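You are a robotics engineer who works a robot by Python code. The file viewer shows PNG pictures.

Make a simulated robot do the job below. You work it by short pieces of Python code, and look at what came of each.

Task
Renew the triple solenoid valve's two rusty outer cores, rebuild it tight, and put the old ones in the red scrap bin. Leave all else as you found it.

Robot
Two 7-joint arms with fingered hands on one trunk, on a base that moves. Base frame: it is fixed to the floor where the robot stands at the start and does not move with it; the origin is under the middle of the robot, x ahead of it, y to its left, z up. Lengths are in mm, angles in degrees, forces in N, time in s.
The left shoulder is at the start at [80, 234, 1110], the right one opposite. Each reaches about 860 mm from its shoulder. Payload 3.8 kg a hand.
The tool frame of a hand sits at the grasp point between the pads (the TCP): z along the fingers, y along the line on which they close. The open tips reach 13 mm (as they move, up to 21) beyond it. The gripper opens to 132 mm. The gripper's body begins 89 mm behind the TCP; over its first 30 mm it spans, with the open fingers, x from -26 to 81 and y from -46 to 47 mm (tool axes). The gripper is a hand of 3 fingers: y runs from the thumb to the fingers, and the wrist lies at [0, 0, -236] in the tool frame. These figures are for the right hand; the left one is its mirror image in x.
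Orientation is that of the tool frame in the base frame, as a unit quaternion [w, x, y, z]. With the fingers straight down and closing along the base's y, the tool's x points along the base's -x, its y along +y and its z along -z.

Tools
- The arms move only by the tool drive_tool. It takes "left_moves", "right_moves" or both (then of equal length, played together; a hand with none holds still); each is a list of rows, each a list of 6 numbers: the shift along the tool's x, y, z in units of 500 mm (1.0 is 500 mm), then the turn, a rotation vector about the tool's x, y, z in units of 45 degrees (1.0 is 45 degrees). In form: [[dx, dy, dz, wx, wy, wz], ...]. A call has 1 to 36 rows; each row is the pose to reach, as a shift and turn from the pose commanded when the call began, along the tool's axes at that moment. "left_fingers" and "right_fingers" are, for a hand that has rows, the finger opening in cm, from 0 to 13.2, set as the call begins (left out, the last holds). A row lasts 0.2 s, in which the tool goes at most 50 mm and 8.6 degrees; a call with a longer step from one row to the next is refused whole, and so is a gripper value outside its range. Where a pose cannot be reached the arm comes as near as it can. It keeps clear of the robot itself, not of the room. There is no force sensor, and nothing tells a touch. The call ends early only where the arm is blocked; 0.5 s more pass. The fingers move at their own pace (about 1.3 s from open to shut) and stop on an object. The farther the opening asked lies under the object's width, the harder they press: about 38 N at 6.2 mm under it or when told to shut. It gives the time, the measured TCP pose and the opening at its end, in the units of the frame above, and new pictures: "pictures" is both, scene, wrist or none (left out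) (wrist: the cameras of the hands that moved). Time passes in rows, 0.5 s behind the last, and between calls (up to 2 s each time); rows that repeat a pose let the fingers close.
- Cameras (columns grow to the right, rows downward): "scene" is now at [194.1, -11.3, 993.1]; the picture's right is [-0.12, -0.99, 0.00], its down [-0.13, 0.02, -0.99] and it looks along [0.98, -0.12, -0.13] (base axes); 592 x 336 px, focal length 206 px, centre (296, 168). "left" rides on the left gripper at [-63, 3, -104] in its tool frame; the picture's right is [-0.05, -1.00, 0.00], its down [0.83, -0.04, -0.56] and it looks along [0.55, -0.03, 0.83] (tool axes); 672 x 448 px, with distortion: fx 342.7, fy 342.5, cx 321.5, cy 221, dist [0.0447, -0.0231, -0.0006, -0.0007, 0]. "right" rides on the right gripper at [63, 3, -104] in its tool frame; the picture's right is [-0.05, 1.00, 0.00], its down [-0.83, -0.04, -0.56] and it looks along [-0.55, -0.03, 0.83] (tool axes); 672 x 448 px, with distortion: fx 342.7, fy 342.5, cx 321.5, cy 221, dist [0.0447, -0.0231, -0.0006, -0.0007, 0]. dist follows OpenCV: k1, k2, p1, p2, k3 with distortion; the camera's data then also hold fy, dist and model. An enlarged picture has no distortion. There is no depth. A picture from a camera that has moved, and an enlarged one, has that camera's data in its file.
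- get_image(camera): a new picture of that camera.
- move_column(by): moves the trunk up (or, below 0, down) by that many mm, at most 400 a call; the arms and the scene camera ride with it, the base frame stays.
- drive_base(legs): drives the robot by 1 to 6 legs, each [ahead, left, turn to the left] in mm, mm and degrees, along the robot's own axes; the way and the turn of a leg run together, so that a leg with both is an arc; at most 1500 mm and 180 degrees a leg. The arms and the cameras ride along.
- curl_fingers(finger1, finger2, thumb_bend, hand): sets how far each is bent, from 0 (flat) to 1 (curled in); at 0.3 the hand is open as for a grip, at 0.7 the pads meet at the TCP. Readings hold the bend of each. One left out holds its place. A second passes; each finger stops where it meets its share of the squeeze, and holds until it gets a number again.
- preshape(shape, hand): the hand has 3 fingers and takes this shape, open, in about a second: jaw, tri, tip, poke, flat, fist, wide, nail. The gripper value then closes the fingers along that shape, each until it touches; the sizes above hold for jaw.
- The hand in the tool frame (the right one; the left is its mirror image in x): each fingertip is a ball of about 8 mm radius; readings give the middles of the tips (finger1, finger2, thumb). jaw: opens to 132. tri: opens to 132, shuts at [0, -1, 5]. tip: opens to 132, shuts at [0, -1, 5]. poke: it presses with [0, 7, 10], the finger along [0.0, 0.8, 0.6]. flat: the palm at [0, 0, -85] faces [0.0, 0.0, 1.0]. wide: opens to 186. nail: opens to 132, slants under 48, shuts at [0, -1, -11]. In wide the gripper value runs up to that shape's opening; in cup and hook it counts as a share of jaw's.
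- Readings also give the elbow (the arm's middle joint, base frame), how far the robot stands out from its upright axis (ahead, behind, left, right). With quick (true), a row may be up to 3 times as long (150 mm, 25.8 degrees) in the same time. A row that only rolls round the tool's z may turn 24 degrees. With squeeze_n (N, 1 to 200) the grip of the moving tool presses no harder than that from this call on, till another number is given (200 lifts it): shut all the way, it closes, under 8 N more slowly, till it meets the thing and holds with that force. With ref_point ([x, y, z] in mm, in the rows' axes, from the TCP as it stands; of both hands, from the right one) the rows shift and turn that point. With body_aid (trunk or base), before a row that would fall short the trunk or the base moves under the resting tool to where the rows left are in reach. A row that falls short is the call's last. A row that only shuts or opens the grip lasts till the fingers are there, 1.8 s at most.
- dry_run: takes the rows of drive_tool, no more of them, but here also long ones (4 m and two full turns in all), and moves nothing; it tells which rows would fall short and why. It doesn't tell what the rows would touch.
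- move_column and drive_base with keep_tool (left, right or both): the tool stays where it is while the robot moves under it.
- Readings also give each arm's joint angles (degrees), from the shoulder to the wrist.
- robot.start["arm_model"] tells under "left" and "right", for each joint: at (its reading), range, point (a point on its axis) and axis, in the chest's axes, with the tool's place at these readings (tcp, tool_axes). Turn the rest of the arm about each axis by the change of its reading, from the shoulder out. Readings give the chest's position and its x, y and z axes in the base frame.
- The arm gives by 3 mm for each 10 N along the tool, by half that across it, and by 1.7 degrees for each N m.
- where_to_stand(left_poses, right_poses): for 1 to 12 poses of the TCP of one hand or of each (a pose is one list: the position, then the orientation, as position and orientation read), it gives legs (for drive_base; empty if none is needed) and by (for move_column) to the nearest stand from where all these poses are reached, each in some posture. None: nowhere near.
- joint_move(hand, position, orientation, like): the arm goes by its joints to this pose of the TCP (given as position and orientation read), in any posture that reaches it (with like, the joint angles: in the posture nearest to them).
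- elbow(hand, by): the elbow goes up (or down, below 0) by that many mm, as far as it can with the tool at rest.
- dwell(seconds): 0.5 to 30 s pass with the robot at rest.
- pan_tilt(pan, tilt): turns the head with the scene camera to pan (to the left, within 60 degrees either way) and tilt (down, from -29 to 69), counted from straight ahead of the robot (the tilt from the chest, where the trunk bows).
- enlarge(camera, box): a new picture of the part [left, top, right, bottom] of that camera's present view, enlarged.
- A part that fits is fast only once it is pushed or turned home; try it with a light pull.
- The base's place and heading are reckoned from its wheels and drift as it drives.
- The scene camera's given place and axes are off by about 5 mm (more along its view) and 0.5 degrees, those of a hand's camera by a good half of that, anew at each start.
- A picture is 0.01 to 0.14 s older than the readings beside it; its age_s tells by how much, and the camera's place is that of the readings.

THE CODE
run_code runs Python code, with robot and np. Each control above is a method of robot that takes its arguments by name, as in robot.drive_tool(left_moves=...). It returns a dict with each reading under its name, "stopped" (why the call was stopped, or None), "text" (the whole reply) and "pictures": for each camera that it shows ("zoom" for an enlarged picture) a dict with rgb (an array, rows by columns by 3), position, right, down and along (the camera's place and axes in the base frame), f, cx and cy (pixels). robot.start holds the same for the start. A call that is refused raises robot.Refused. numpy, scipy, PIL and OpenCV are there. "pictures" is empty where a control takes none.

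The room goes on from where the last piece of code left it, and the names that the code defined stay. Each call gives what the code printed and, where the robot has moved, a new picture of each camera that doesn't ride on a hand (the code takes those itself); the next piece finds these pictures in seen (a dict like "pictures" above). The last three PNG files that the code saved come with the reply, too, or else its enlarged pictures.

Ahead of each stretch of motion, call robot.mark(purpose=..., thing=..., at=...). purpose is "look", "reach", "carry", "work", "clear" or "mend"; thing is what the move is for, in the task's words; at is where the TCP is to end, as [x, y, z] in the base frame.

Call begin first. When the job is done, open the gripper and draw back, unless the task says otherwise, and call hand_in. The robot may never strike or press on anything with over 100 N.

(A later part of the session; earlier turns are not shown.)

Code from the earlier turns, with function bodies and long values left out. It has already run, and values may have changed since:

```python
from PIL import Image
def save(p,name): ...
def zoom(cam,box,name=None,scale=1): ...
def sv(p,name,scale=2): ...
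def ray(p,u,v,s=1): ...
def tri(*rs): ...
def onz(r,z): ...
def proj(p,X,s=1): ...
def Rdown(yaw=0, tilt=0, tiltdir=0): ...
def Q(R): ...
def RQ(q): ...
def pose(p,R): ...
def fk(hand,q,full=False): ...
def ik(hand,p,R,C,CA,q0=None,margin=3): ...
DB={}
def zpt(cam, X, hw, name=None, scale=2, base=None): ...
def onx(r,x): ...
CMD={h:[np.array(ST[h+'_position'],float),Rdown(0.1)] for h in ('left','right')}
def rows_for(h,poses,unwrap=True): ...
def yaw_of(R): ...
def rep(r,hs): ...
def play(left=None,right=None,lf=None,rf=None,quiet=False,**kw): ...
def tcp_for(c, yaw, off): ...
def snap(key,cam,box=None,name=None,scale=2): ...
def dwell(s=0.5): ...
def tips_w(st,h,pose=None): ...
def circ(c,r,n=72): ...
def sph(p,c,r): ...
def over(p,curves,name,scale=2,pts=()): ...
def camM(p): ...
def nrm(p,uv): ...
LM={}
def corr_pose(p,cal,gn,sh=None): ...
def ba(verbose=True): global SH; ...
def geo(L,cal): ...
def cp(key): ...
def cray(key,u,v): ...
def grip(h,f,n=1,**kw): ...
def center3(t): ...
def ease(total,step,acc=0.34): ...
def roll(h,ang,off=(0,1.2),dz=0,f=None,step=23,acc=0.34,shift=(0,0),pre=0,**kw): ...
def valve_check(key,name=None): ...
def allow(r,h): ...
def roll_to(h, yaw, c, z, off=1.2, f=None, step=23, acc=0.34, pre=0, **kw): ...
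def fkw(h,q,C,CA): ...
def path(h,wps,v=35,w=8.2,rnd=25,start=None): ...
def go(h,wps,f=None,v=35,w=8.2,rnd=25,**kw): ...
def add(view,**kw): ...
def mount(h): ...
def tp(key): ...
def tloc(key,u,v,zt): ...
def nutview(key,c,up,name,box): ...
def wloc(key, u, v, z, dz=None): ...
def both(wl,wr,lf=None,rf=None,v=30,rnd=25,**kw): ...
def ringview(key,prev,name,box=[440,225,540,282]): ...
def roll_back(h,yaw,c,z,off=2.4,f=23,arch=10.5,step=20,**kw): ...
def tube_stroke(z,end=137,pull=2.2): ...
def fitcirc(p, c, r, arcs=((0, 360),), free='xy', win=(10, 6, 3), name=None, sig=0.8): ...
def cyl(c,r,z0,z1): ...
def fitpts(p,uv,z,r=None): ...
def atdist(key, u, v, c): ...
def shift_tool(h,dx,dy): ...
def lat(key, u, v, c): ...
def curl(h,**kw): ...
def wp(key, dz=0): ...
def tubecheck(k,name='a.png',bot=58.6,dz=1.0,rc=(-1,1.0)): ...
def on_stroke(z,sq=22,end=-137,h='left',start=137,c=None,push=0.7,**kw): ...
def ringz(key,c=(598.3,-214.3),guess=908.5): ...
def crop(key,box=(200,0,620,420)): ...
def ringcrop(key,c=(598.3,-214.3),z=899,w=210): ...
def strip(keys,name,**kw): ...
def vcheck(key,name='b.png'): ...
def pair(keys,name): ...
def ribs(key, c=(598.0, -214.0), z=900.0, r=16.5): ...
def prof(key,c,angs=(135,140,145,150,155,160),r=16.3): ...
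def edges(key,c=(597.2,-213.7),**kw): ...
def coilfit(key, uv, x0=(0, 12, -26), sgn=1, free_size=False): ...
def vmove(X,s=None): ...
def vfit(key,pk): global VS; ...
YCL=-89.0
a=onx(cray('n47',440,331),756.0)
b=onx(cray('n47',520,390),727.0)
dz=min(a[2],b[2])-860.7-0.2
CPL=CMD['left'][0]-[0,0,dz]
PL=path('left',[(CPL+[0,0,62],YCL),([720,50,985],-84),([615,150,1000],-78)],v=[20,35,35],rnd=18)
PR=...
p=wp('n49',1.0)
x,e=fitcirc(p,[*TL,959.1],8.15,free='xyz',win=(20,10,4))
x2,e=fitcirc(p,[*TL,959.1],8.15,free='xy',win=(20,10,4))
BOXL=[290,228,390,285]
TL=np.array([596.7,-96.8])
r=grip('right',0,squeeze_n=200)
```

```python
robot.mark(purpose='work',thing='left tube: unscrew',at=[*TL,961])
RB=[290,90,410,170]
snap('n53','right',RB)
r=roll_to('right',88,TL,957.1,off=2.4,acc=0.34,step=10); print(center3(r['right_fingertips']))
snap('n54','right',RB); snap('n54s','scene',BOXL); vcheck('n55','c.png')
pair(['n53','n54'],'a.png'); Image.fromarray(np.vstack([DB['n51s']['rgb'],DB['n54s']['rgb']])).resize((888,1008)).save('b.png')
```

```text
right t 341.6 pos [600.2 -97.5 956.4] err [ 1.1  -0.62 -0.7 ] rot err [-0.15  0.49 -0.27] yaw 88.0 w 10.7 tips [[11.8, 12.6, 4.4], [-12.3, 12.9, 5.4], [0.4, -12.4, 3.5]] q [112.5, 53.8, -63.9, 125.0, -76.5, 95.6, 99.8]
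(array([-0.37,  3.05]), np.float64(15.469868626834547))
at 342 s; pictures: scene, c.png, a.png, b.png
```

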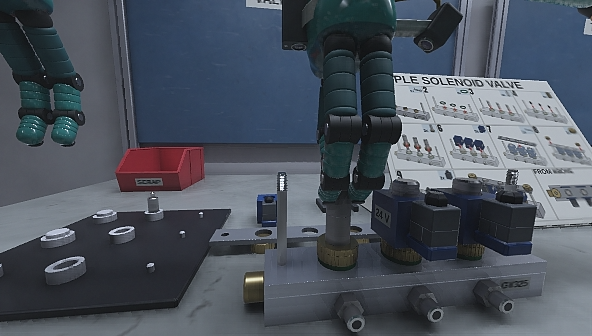

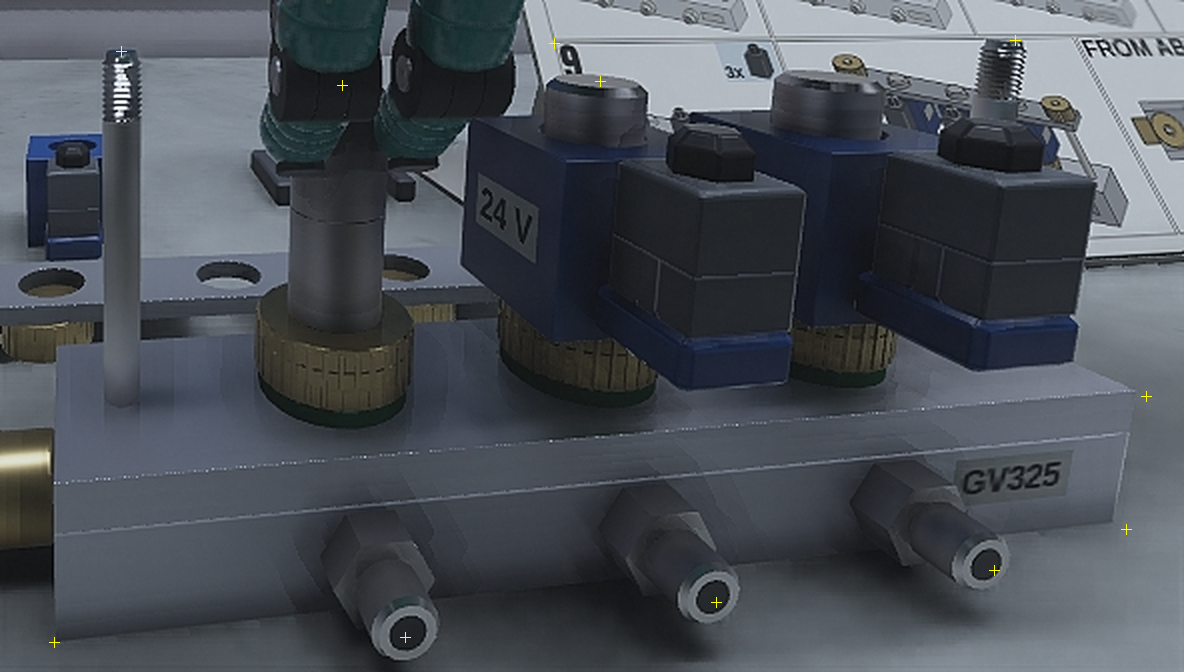

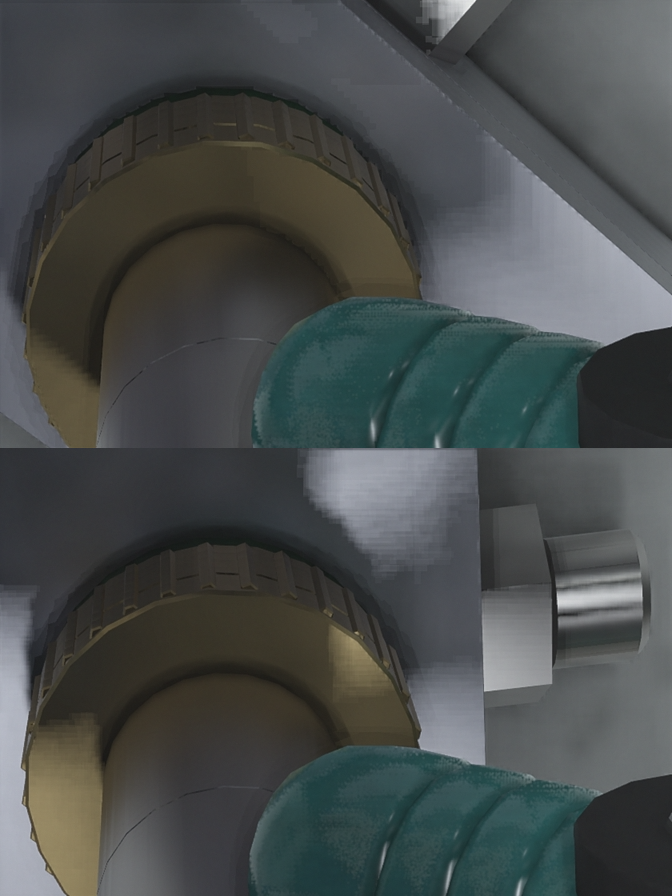

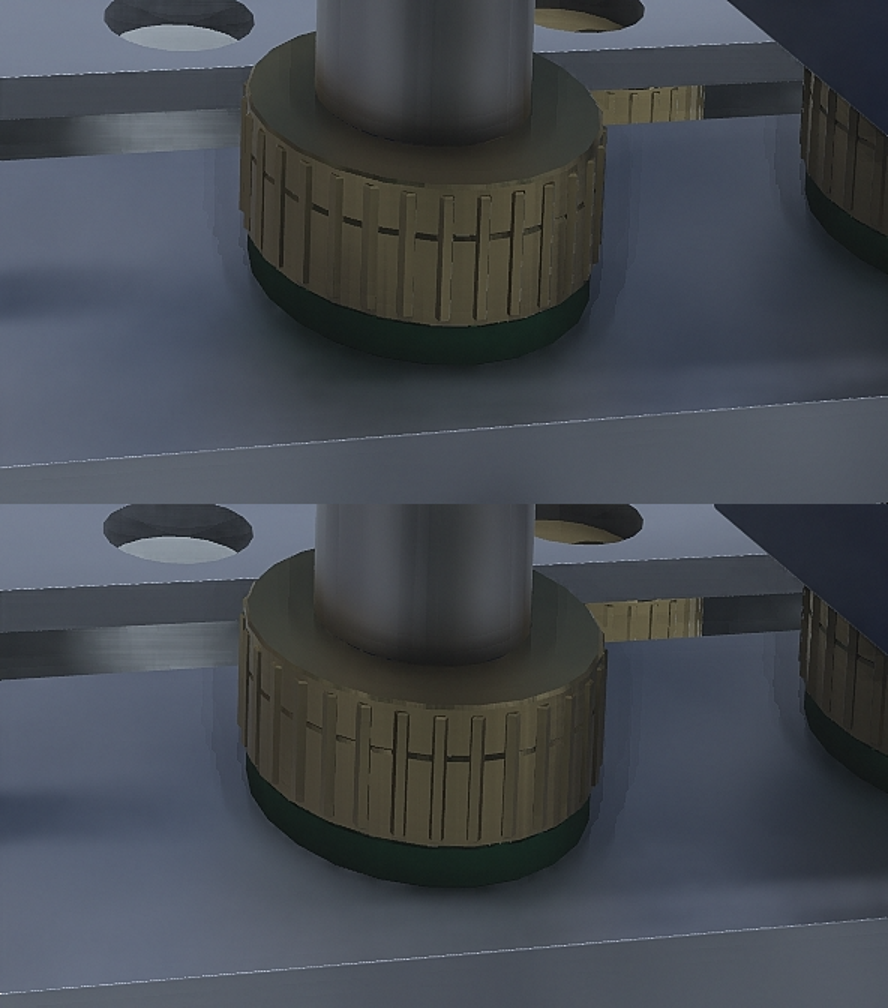

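```python
r=roll_to('right',317,TL,957.9,off=2.4,acc=0.5); print(center3(r['right_fingertips']))
def off_stroke(z,pull=0.3,end=317):
    r=roll_back('right',43,TL,z,quiet=True)
    if r['stopped']: return r
    r=grip('right',0,squeeze_n=22,quiet=True); print('grip',center3(r['right_fingertips']),r['right_gripper_width'])
    r=roll_to('right',end,TL,z+(end-43)/360+pull,off=2.4,acc=0.5); print(center3(r['right_fingertips'])); return r
snap('n56s','scene',BOXL)
if not r['stopped']: r=off_stroke(957.7)
snap('n57s','scene',BOXL); vcheck('n57','c.png')
Image.fromarray(np.vstack([DB['n56s']['rgb'],DB['n57s']['rgb']])).resize((888,1008)).save('b.png')
```

```text
right t 344.2 pos [595.2 -98.3 956.6] err [ 0.14  0.26 -1.3 ] rot err [0.26 0.02 0.08] yaw 317.0 w 10.4 tips [[11.8, 12.6, 4.4], [-12.3, 12.9, 5.4], [0.4, -12.4, 3.5]] q [107.9, 52.3, -58.1, 126.3, -78.0, 99.7, -127.9]
(array([-0.37,  3.05]), np.float64(15.469868626834547))
grip (array([-0.33,  2.82]), np.float64(16.020739962347697)) 12.4
right t 353.7 pos [596.2 -98.6 958.4] err [ 1.14 -0.04 -0.36] rot err [ 0.11 -0.04 -0.28] yaw 317.0 w 12.2 tips [[12.2, 12.8, 5.6], [-11.9, 13.5, 5.0], [0.1, -13.2, 2.7]] q [109.5, 52.7, -59.2, 126.2, -77.4, 99.0, -127.6]
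(array([-0.15,  2.73]), np.float64(15.935118473719351))
at 354 s; pictures: scene, c.png, b.png
```

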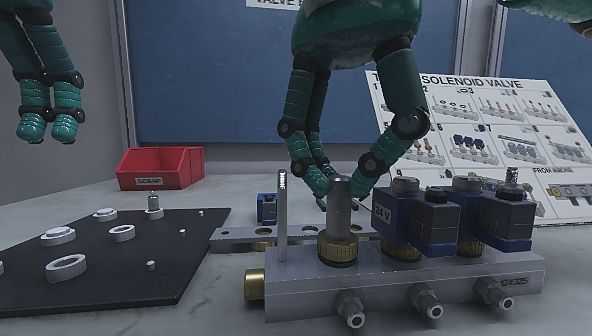

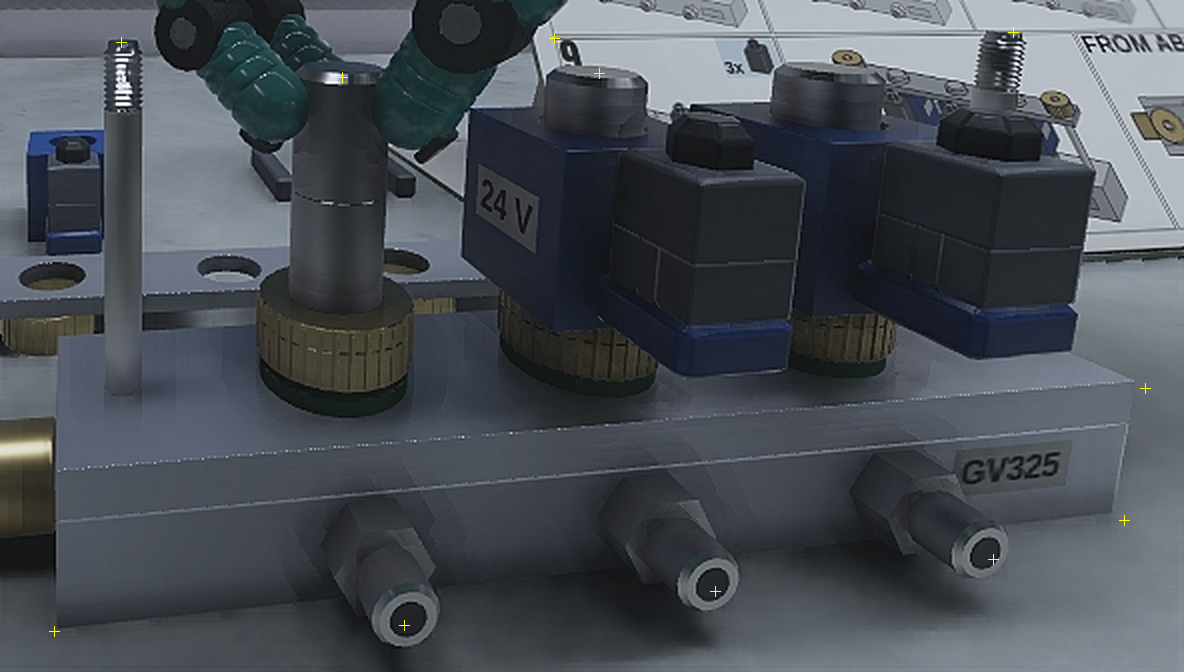

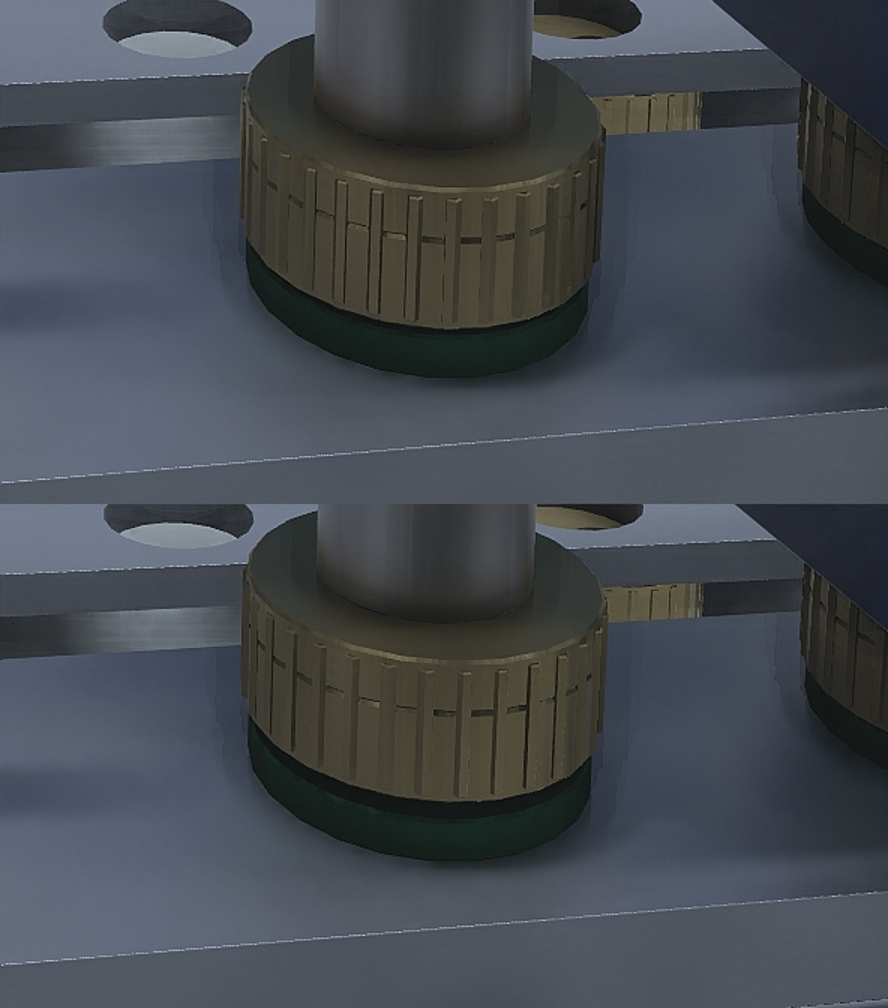

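```python
for z in (958.4,959.1,959.8):
    r=off_stroke(z)
    if r['stopped']: break
snap('n58s','scene',BOXL); vcheck('n58','c.png')
Image.fromarray(np.vstack([DB['n57s']['rgb'],DB['n58s']['rgb']])).resize((888,1008)).save('b.png')
```

```text
grip (array([-0.53,  2.12]), np.float64(16.237317587832695)) 12.2
right t 362.3 pos [595.5 -97.7 959.2] err [ 0.44  0.86 -0.26] rot err [0.15 0.06 0.18] yaw 317.0 w 10.5 tips [[12.1, 10.6, 5.3], [-12.4, 12.8, 4.8], [0.3, -13.4, 2.8]] q [109.1, 52.7, -59.5, 126.1, -77.6, 98.6, -128.2]
(array([-1.01,  2.14]), np.float64(15.598922064374026))
grip (array([-0.22,  1.77]), np.float64(16.168892725023206)) 11.9
right t 371.0 pos [597.  -99.2 959.2] err [ 1.94 -0.64 -0.96] rot err [ 0.26  0.02 -0.07] yaw 317.0 w 11.0 tips [[11.6, 12.8, 4.6], [-11.8, 11.3, 4.7], [0.2, -12.1, 2.8]] q [110.6, 53.6, -61.0, 126.2, -76.9, 97.3, -128.3]
(array([0.49, 2.83]), np.float64(14.929130496860767))
grip (array([-0.22,  3.3 ]), np.float64(15.708566716600433)) 12.0
right t 379.4 pos [596.8 -98.1 960.2] err [ 1.74  0.46 -0.66] rot err [-0.02 -0.36 -0.07] yaw 317.0 w 10.9 tips [[11.9, 13.3, 5.7], [-12.4, 12.9, 4.9], [-0.7, -12.4, 3.1]] q [110.2, 53.2, -61.1, 126.1, -77.5, 97.6, -128.2]
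(array([-0.09,  3.24]), np.float64(15.650491264331645))
at 379 s; pictures: scene, c.png, b.png
```

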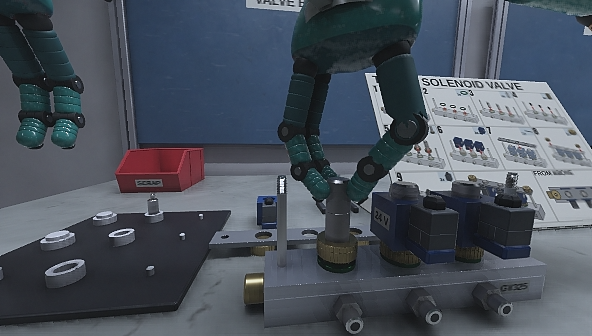

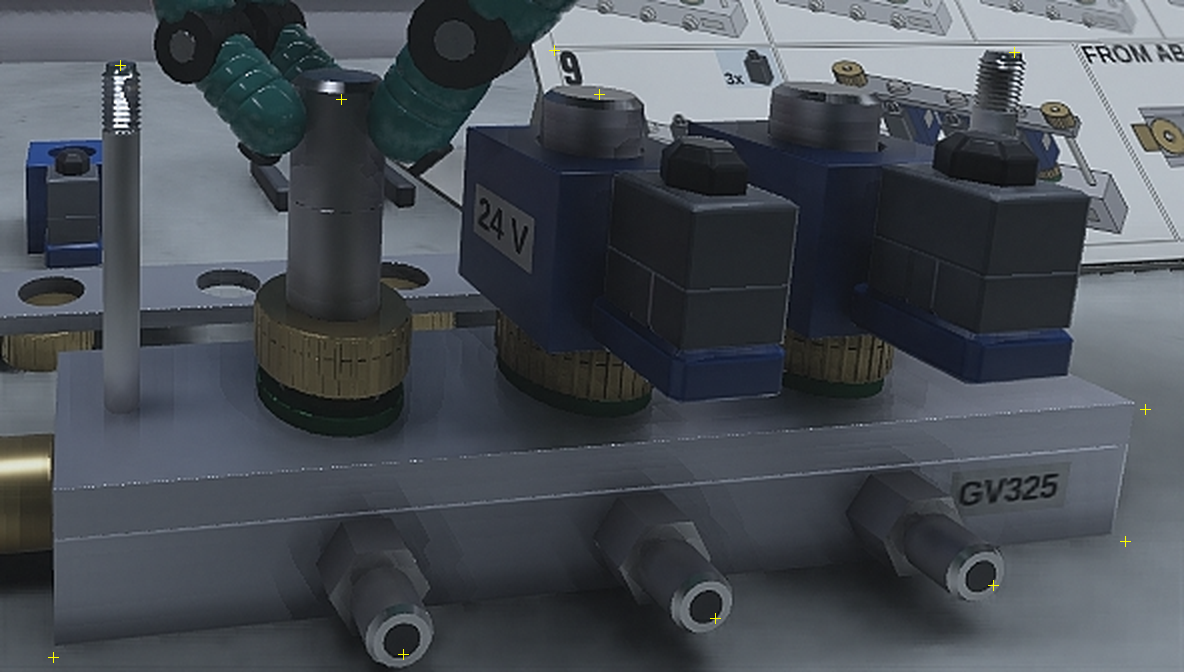

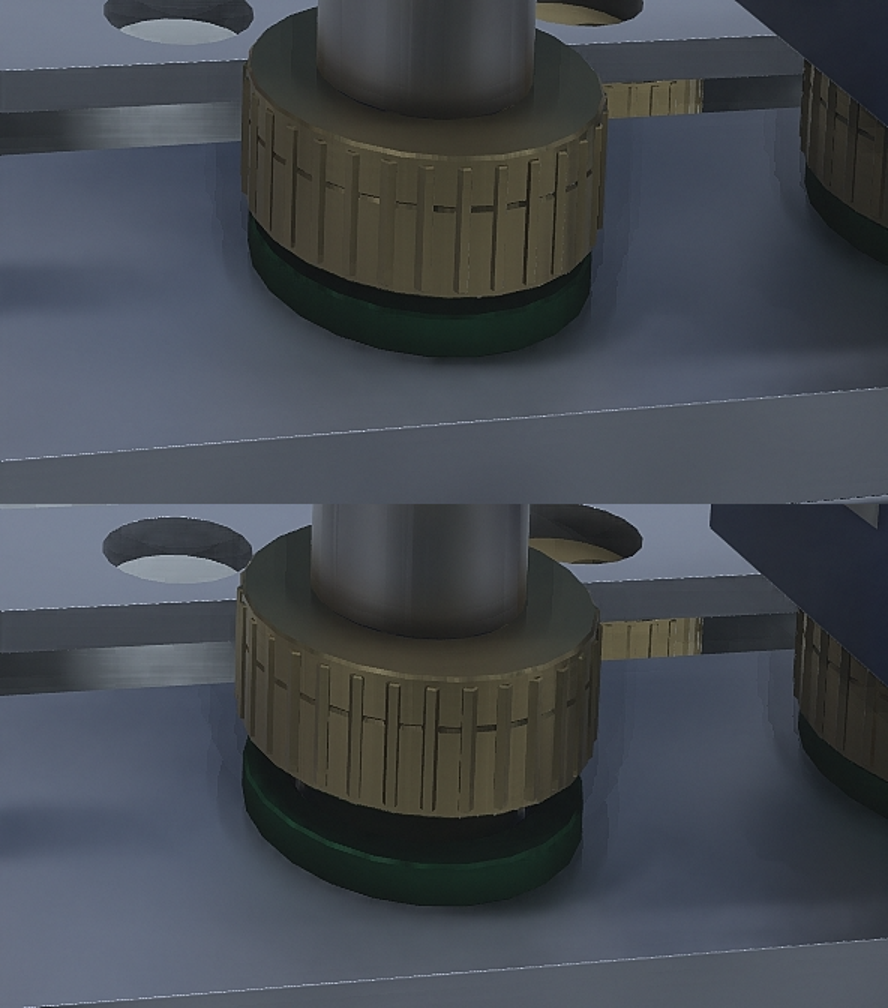

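```python
TL=np.array([597.2,-96.7])
r=off_stroke(960.3,pull=2.6)
snap('n59s','scene',BOXL); vcheck('n59','c.png'); snap('n59r','right',[205,90,475,290],'a.png')
Image.fromarray(np.vstack([DB['n58s']['rgb'],DB['n59s']['rgb']])).resize((888,1008)).save('b.png')
```

```text
grip (array([-2.21,  2.12]), np.float64(16.379423418362716)) 11.3
right t 388.1 pos [597.4 -98.7 963. ] err [ 1.84 -0.24 -0.66] rot err [ 0.04  0.11 -0.07] yaw 317.0 w 10.7 tips [[11.6, 10.0, 3.6], [-12.7, 14.7, 5.1], [-0.2, -13.2, 1.5]] q [112.3, 54.1, -61.9, 125.6, -75.8, 96.9, -128.8]
(array([-2.45,  2.54]), np.float64(15.903089530106975))
at 388 s; pictures: scene, c.png, a.png, b.png
```

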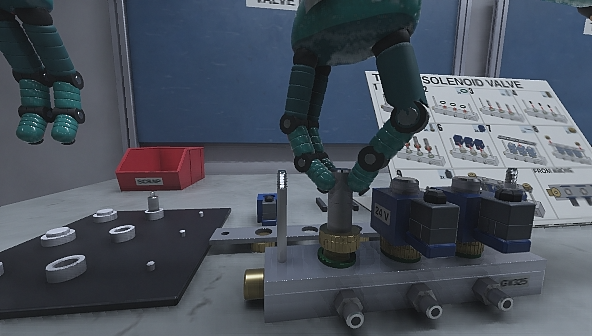

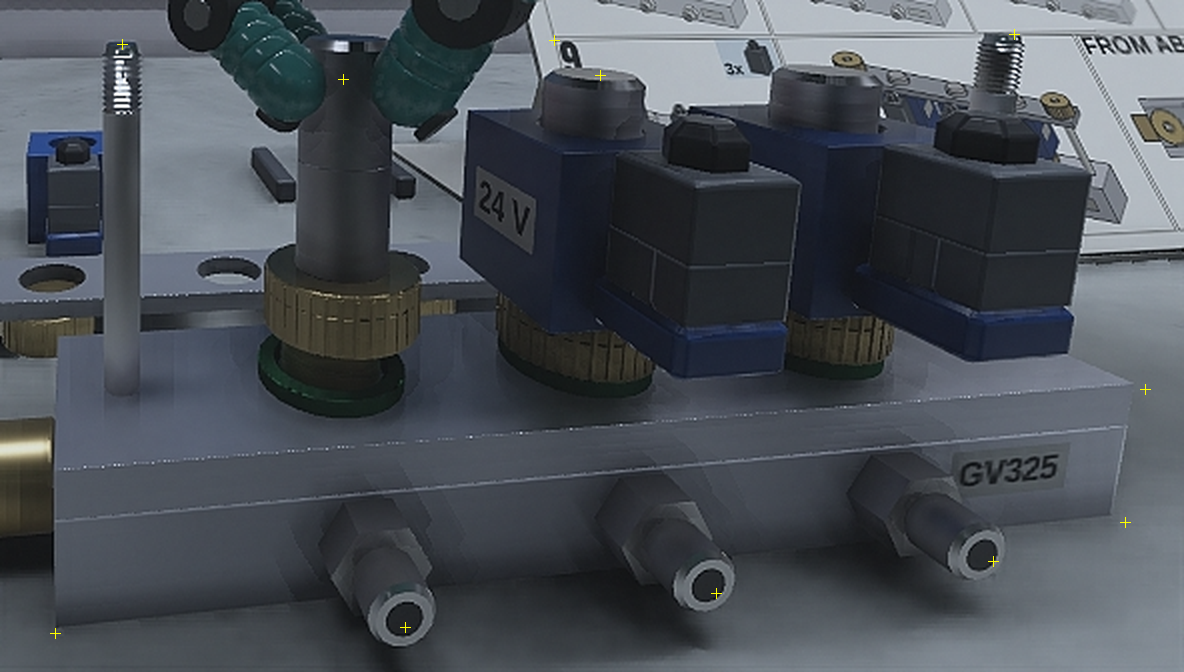

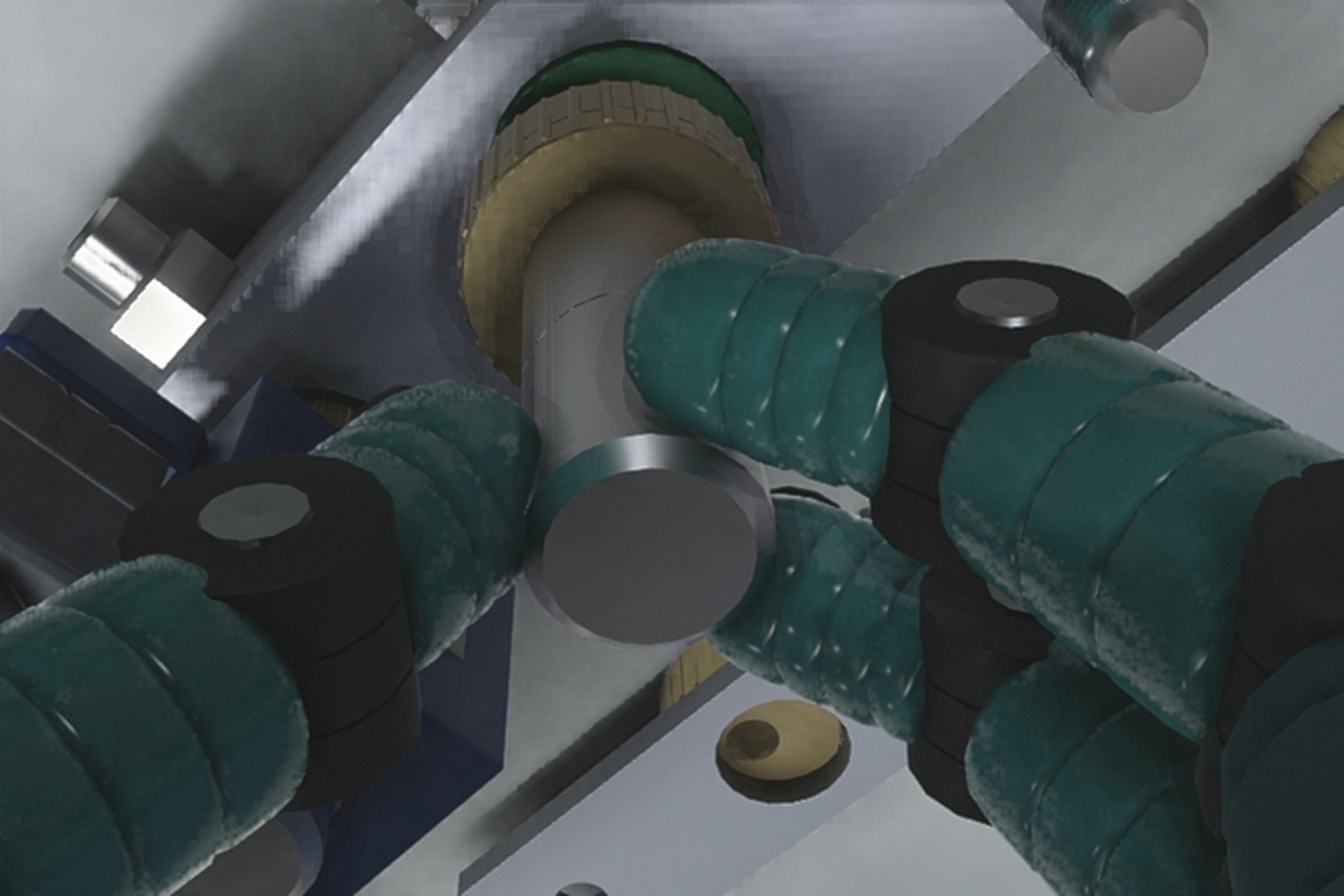

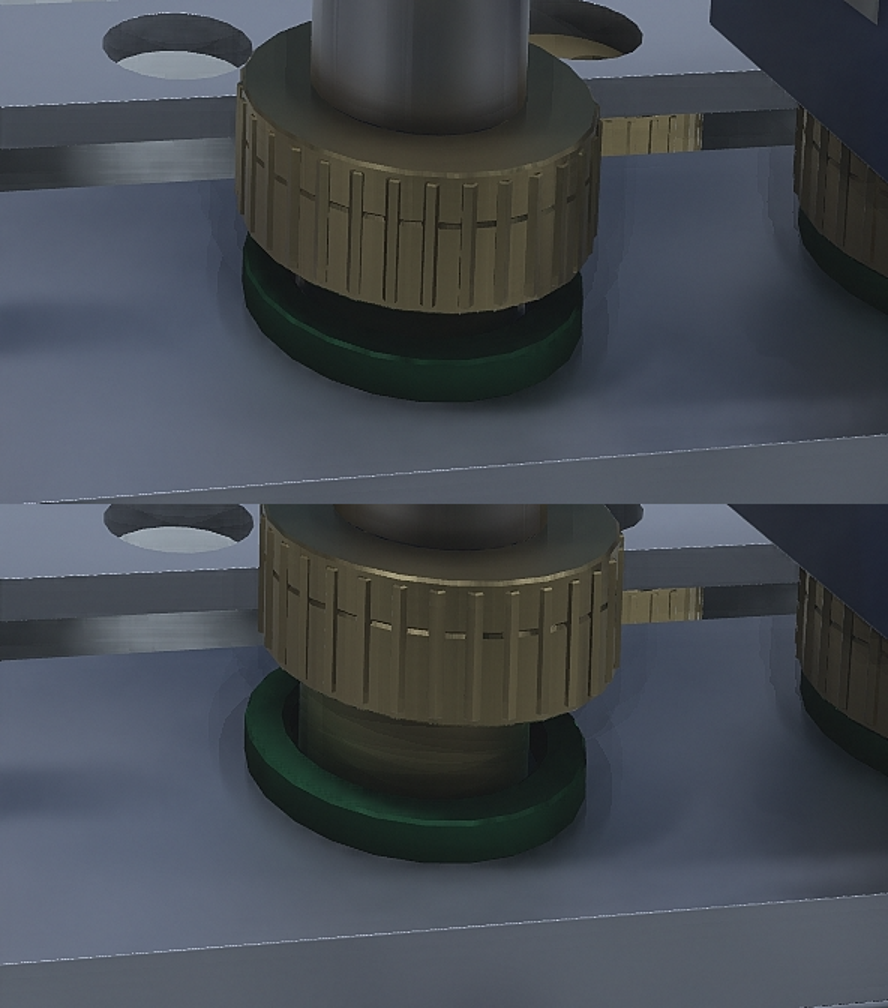

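```python
robot.mark(purpose='carry',thing='left tube: lift off and hold aside',at=[600,-330,1045])
p1=shift_tool('right',1.9,0.2); TLUP=p1.copy()
r=go('right',[(p1+[0,0,4],317),(p1+[0,0,42],317)],v=[4,8],rnd=2)
snap('n60','scene',[280,160,400,290],'a.png')
```

```text
right t 389.8 pos [ 594.9  -97.6 1003.2] err [ 0.59 -0.59 -2.46] rot err [ 0.15  0.06 -0.43] yaw 317.0 w 11.3 tips [[11.6, 10.0, 3.6], [-12.7, 14.7, 5.1], [-0.2, -13.2, 1.5]] q [116.3, 54.2, -58.5, 123.1, -70.1, 100.2, -128.7]
at 390 s; pictures: scene, a.png
```

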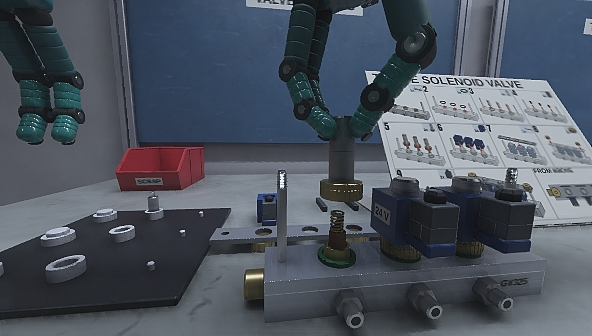

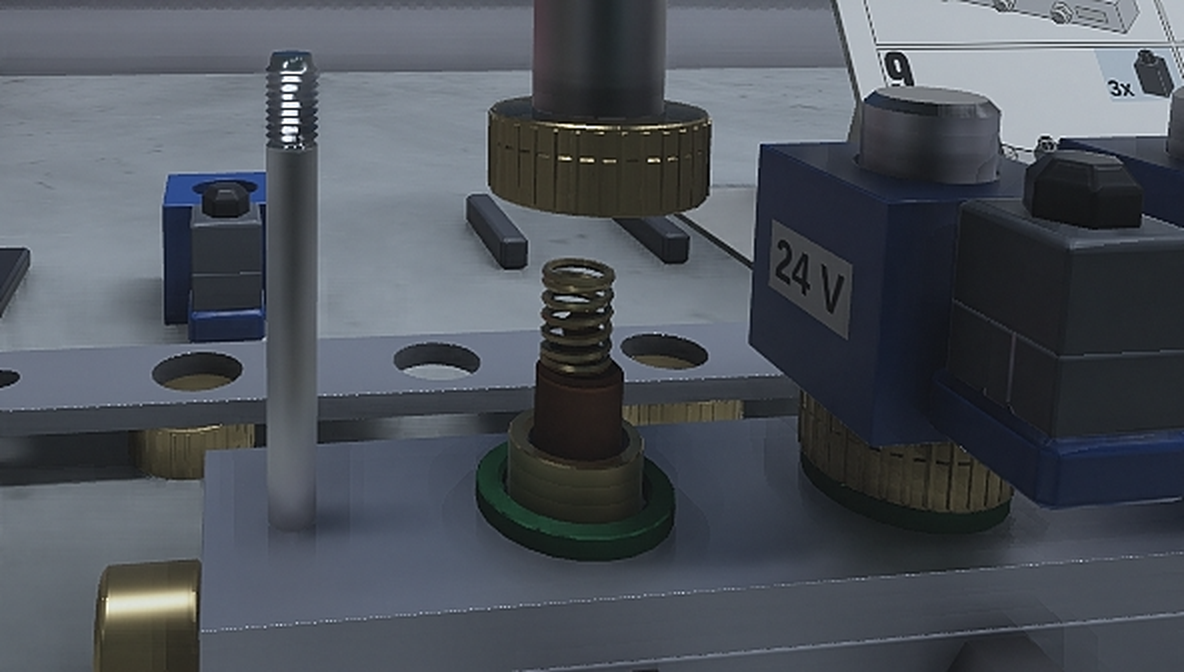

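```python
vfit('n59',dict(bodyFRT=(1132,382),bodyFRB=(1111,513),bodyFLB=(55,625),nozL=(402,617),nozM=(704,584),nozR=(977,553),studL=(121,43),tubeM=(594,74),studR=(1002,35)))
cL=vmove(LM['tubeL'])[:2]
for nm,(u,v) in dict(sL=(541,272),sR=(614,272),sLb=(540,360),sRb=(612,360),cL=(535,390),cR=(623,390),bL=(508,440),bR=(644,440)).items(): print(nm,lat('n60',u,v,cL))
def tcp2(c,yaw,ox,oy): return np.array(c,float)-Rdown(yaw).apply([ox,oy,0])
SP=cL+[1.1,-0.1]; YS=-78
robot.mark(purpose='reach',thing='left spring',at=list(tcp2([*SP,932],YS,-6,0)))
PR=path('right',[(CMD['right'][0]+[0,0,36],317),([600,-345,1042],317)],v=[20,35],rnd=12)
PL=[tuple(CMD['left'])]*4+path('left',[(tcp2([*SP,992],YS,-6,0),YS),(tcp2([*SP,952],YS,-6,0),YS)],v=[33,14],rnd=8)
print(len(PL),len(PR))
r=play(left=PL,right=PR,lf=18)
snap('n61','left',[212,90,452,250],'a.png'); snap('n62','scene',[280,160,400,290],'b.png')
```

```text
valve shift [2.19 0.19 0.13] res [-1.7  1.6 -0.3  1.1  0.6 -0.7 -1.8  0.4  2.1 -0.7  2.3 -0.7 -0.  -0.2 -1.1 -0.8 -0.4 -1.6]
{'studR': array([ 599.8, -259.2]), 'tubeR': array([ 599.2, -213.1]), 'tubeL': array([598.2, -97.1]), 'studL': array([597.5, -51.1])}
sL (5.97, 930.8, array([0.32, 0.95]))
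sR (-5.41, 931.72, array([0.32, 0.95]))
sLb (5.7, 916.0, array([0.32, 0.95]))
sRb (-5.65, 917.14, array([0.32, 0.95]))
cL (6.35, 910.81, array([0.32, 0.95]))
cR (-7.54, 912.32, array([0.32, 0.95]))
bL (10.49, 901.79, array([0.32, 0.95]))
bR (-11.11, 904.36, array([0.32, 0.95]))
16 10
left t 393.4 pos [598.2 -87.2 952.6] err [0.18 4.15 0.6 ] rot err [-0.11  0.23 -0.3 ] yaw -78.0 w 19.0 tips [[-12.5, 16.6, 4.4], [12.7, 17.1, 5.8], [0.2, -17.6, 3.7]] q [119.4, 32.1, -69.5, 108.5, -79.7, 93.1, -65.0]
right t 393.4 pos [ 598.  -345.  1040.4] err [-2.   0.  -1.6] rot err [ 0.04  0.11 -0.33] yaw 317.0 w 11.2 tips [[12.1, 7.8, 3.6], [-12.7, 14.7, 5.1], [-0.2, -13.2, 1.5]] q [96.0, 101.6, -42.8, 124.9, -62.2, 103.1, -172.8]
at 393 s; pictures: scene, a.png, b.png
```

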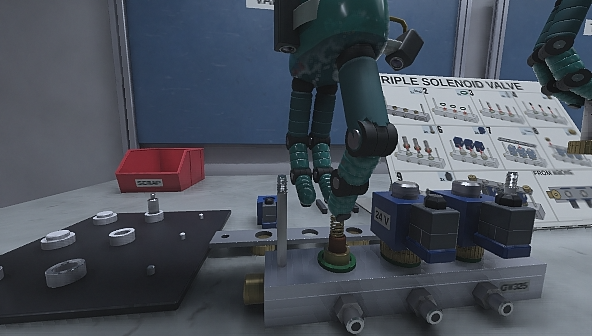

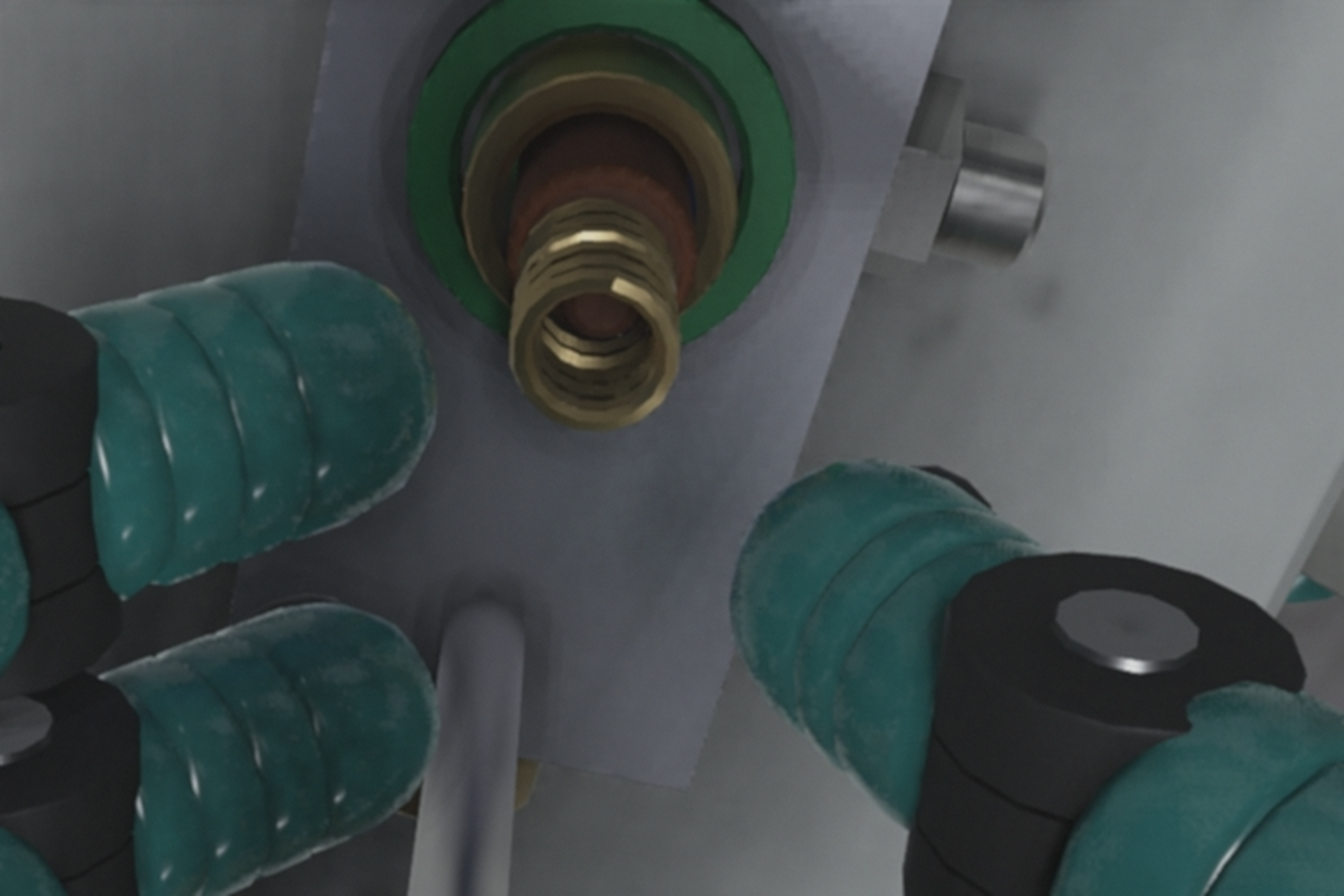

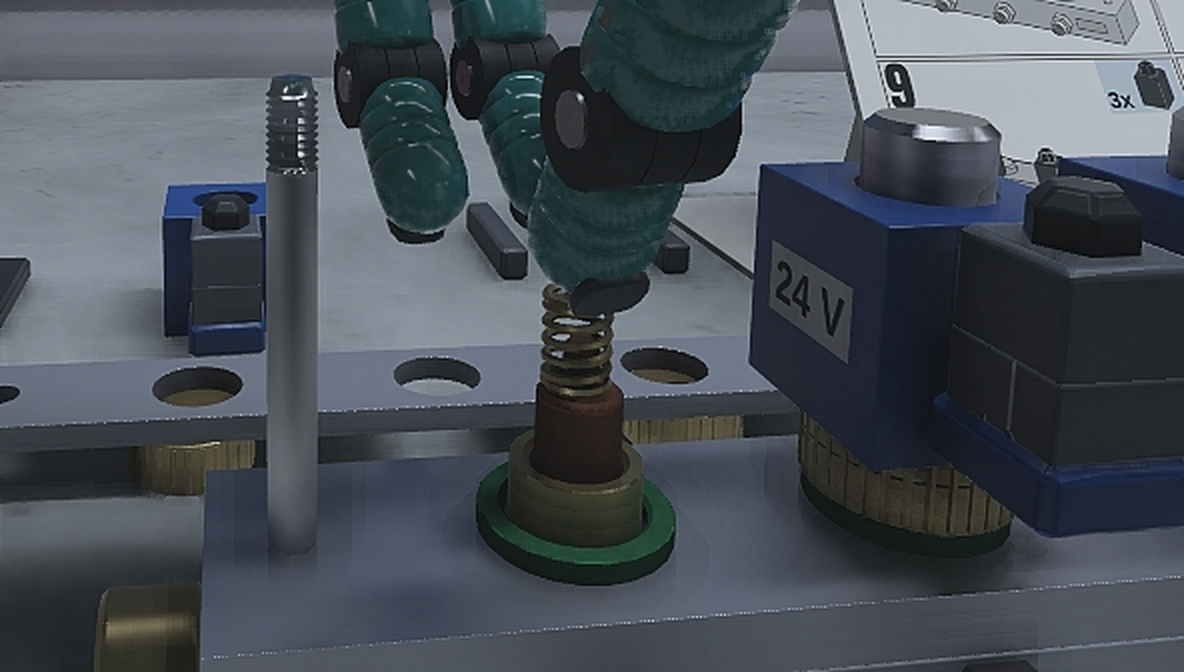

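```python
snap('n63','right',[205,90,475,290],'a.png')
for k in ('n59r','n63'):
    p=tp(k); print(k,fitcirc(p,[-2.5,2.6,-3],8.15,free='xyz',win=(20,10,4)))
p=tp('n61')
print('nail',lat('n62',415,243,np.array([615,-75])),lat('n62',600,316,np.array([580,-91])))
zt=951.5
xs,e=fitcirc(p,[-8,0,zt-931.0],5.7,arcs=((-90,90),),free='xy',win=(20,8,4)); print('spring',xs,e)
xb,e=fitcirc(p,[-8,0,zt-902.5],10.75,arcs=((80,280),),free='xy',win=(20,8,4)); print('boss',xb,e)
over(p,[circ(xs[:3],xs[3]),circ(xb[:3],xb[3])],'b.png')
```

```text
n59r (array([-3.19,  3.01, -4.  ,  8.15]), 0.27)
n63 (array([-2.71,  3.05, -5.29,  8.15]), 0.29)
nail (1.52, 934.96, array([0.18, 0.98])) (-2.92, 935.56, array([0.32, 0.95]))
spring [-9.53 -0.8  20.5   5.7 ] 1.02
boss [-8.65 -1.12 49.   10.75] 0.52
at 393 s; pictures: a.png, b.png
```

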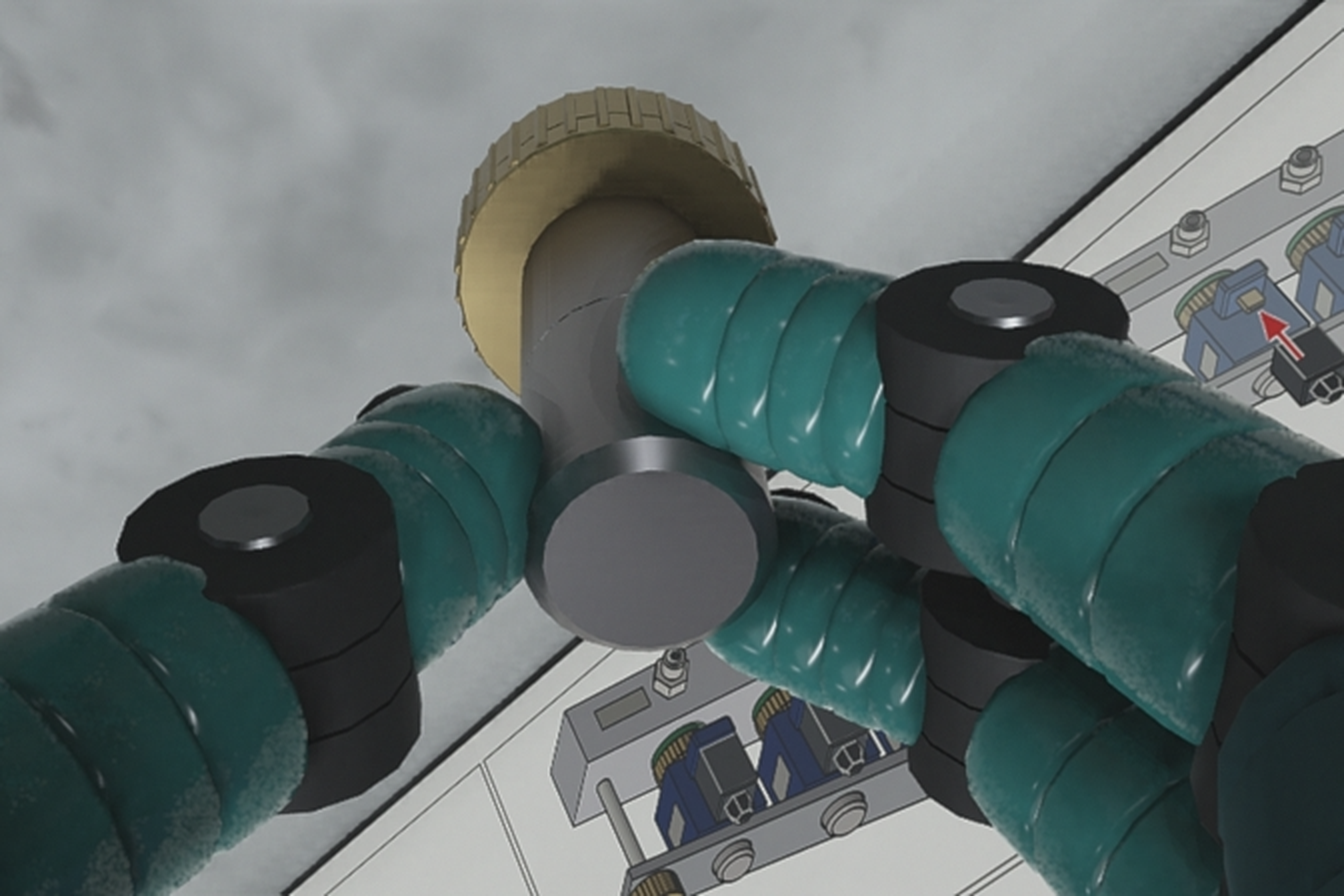

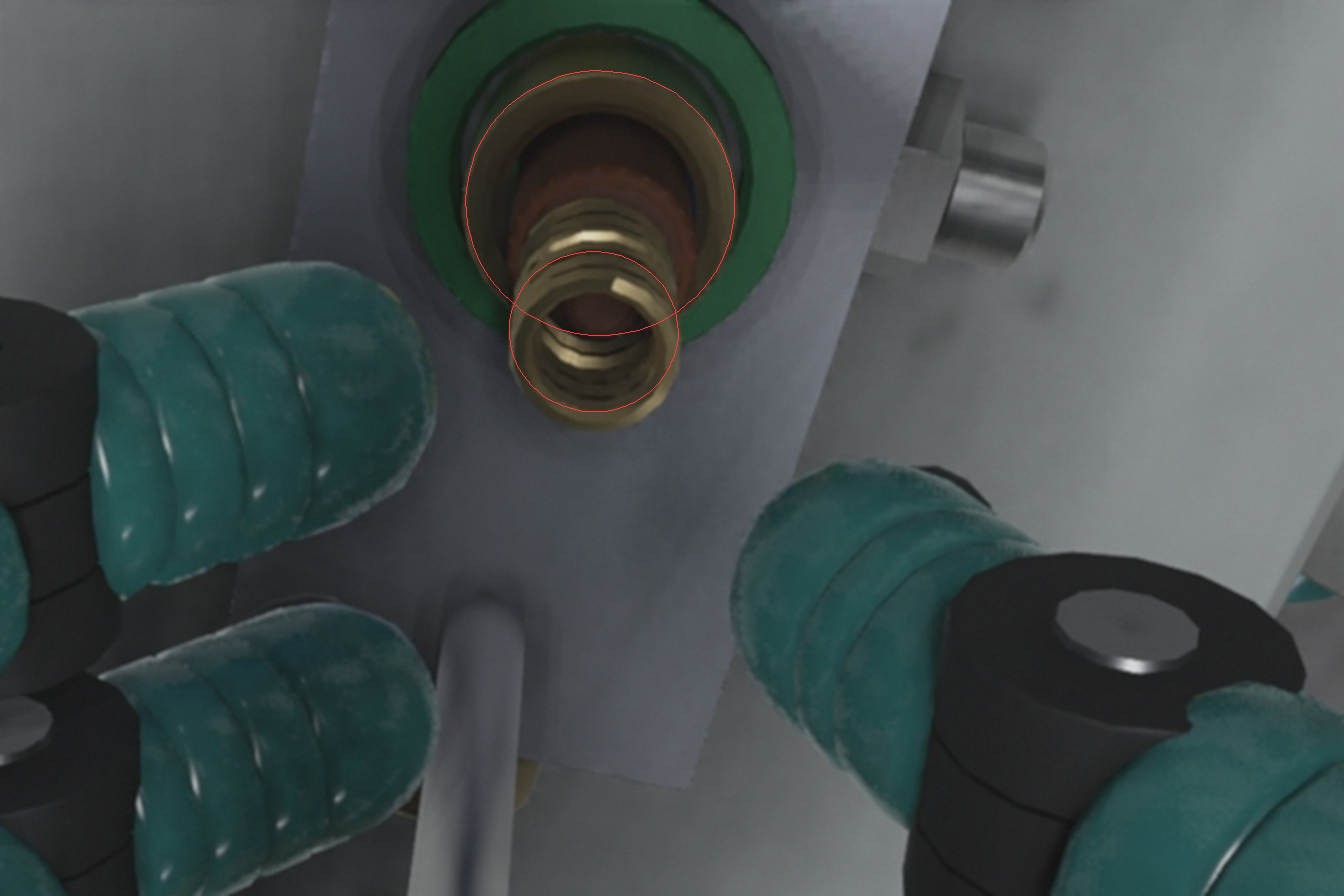

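```python
zt=950.0
s=tloc('n61',595,352,zt-931.0); print(s, tloc('n61',600,203,zt-902.5))
p1=shift_tool('left',s[0]+6.0,s[1]-0.0); print(p1)
r=go('left',[([p1[0],p1[1],944],YS),([p1[0],p1[1],933.0],YS)],v=[5,7],rnd=2)
snap('n64','left',[232,120,412,240],'a.png'); snap('n65','scene',[290,180,390,275],'b.png')
```

```text
[-8.85 -0.93 19.  ] [-9.57 -1.04 47.5 ]
[597.7  -94.33 952.  ]
left t 394.7 pos [597.1 -90.  932.5] err [-0.6   4.33 -0.5 ] rot err [-0.11  0.23 -0.3 ] yaw -78.0 w 19.0 tips [[-12.5, 16.6, 4.4], [12.7, 17.1, 5.8], [0.2, -17.6, 3.7]] q [117.9, 31.0, -71.0, 108.6, -81.9, 91.8, -64.6]
at 395 s; pictures: scene, a.png, b.png
```

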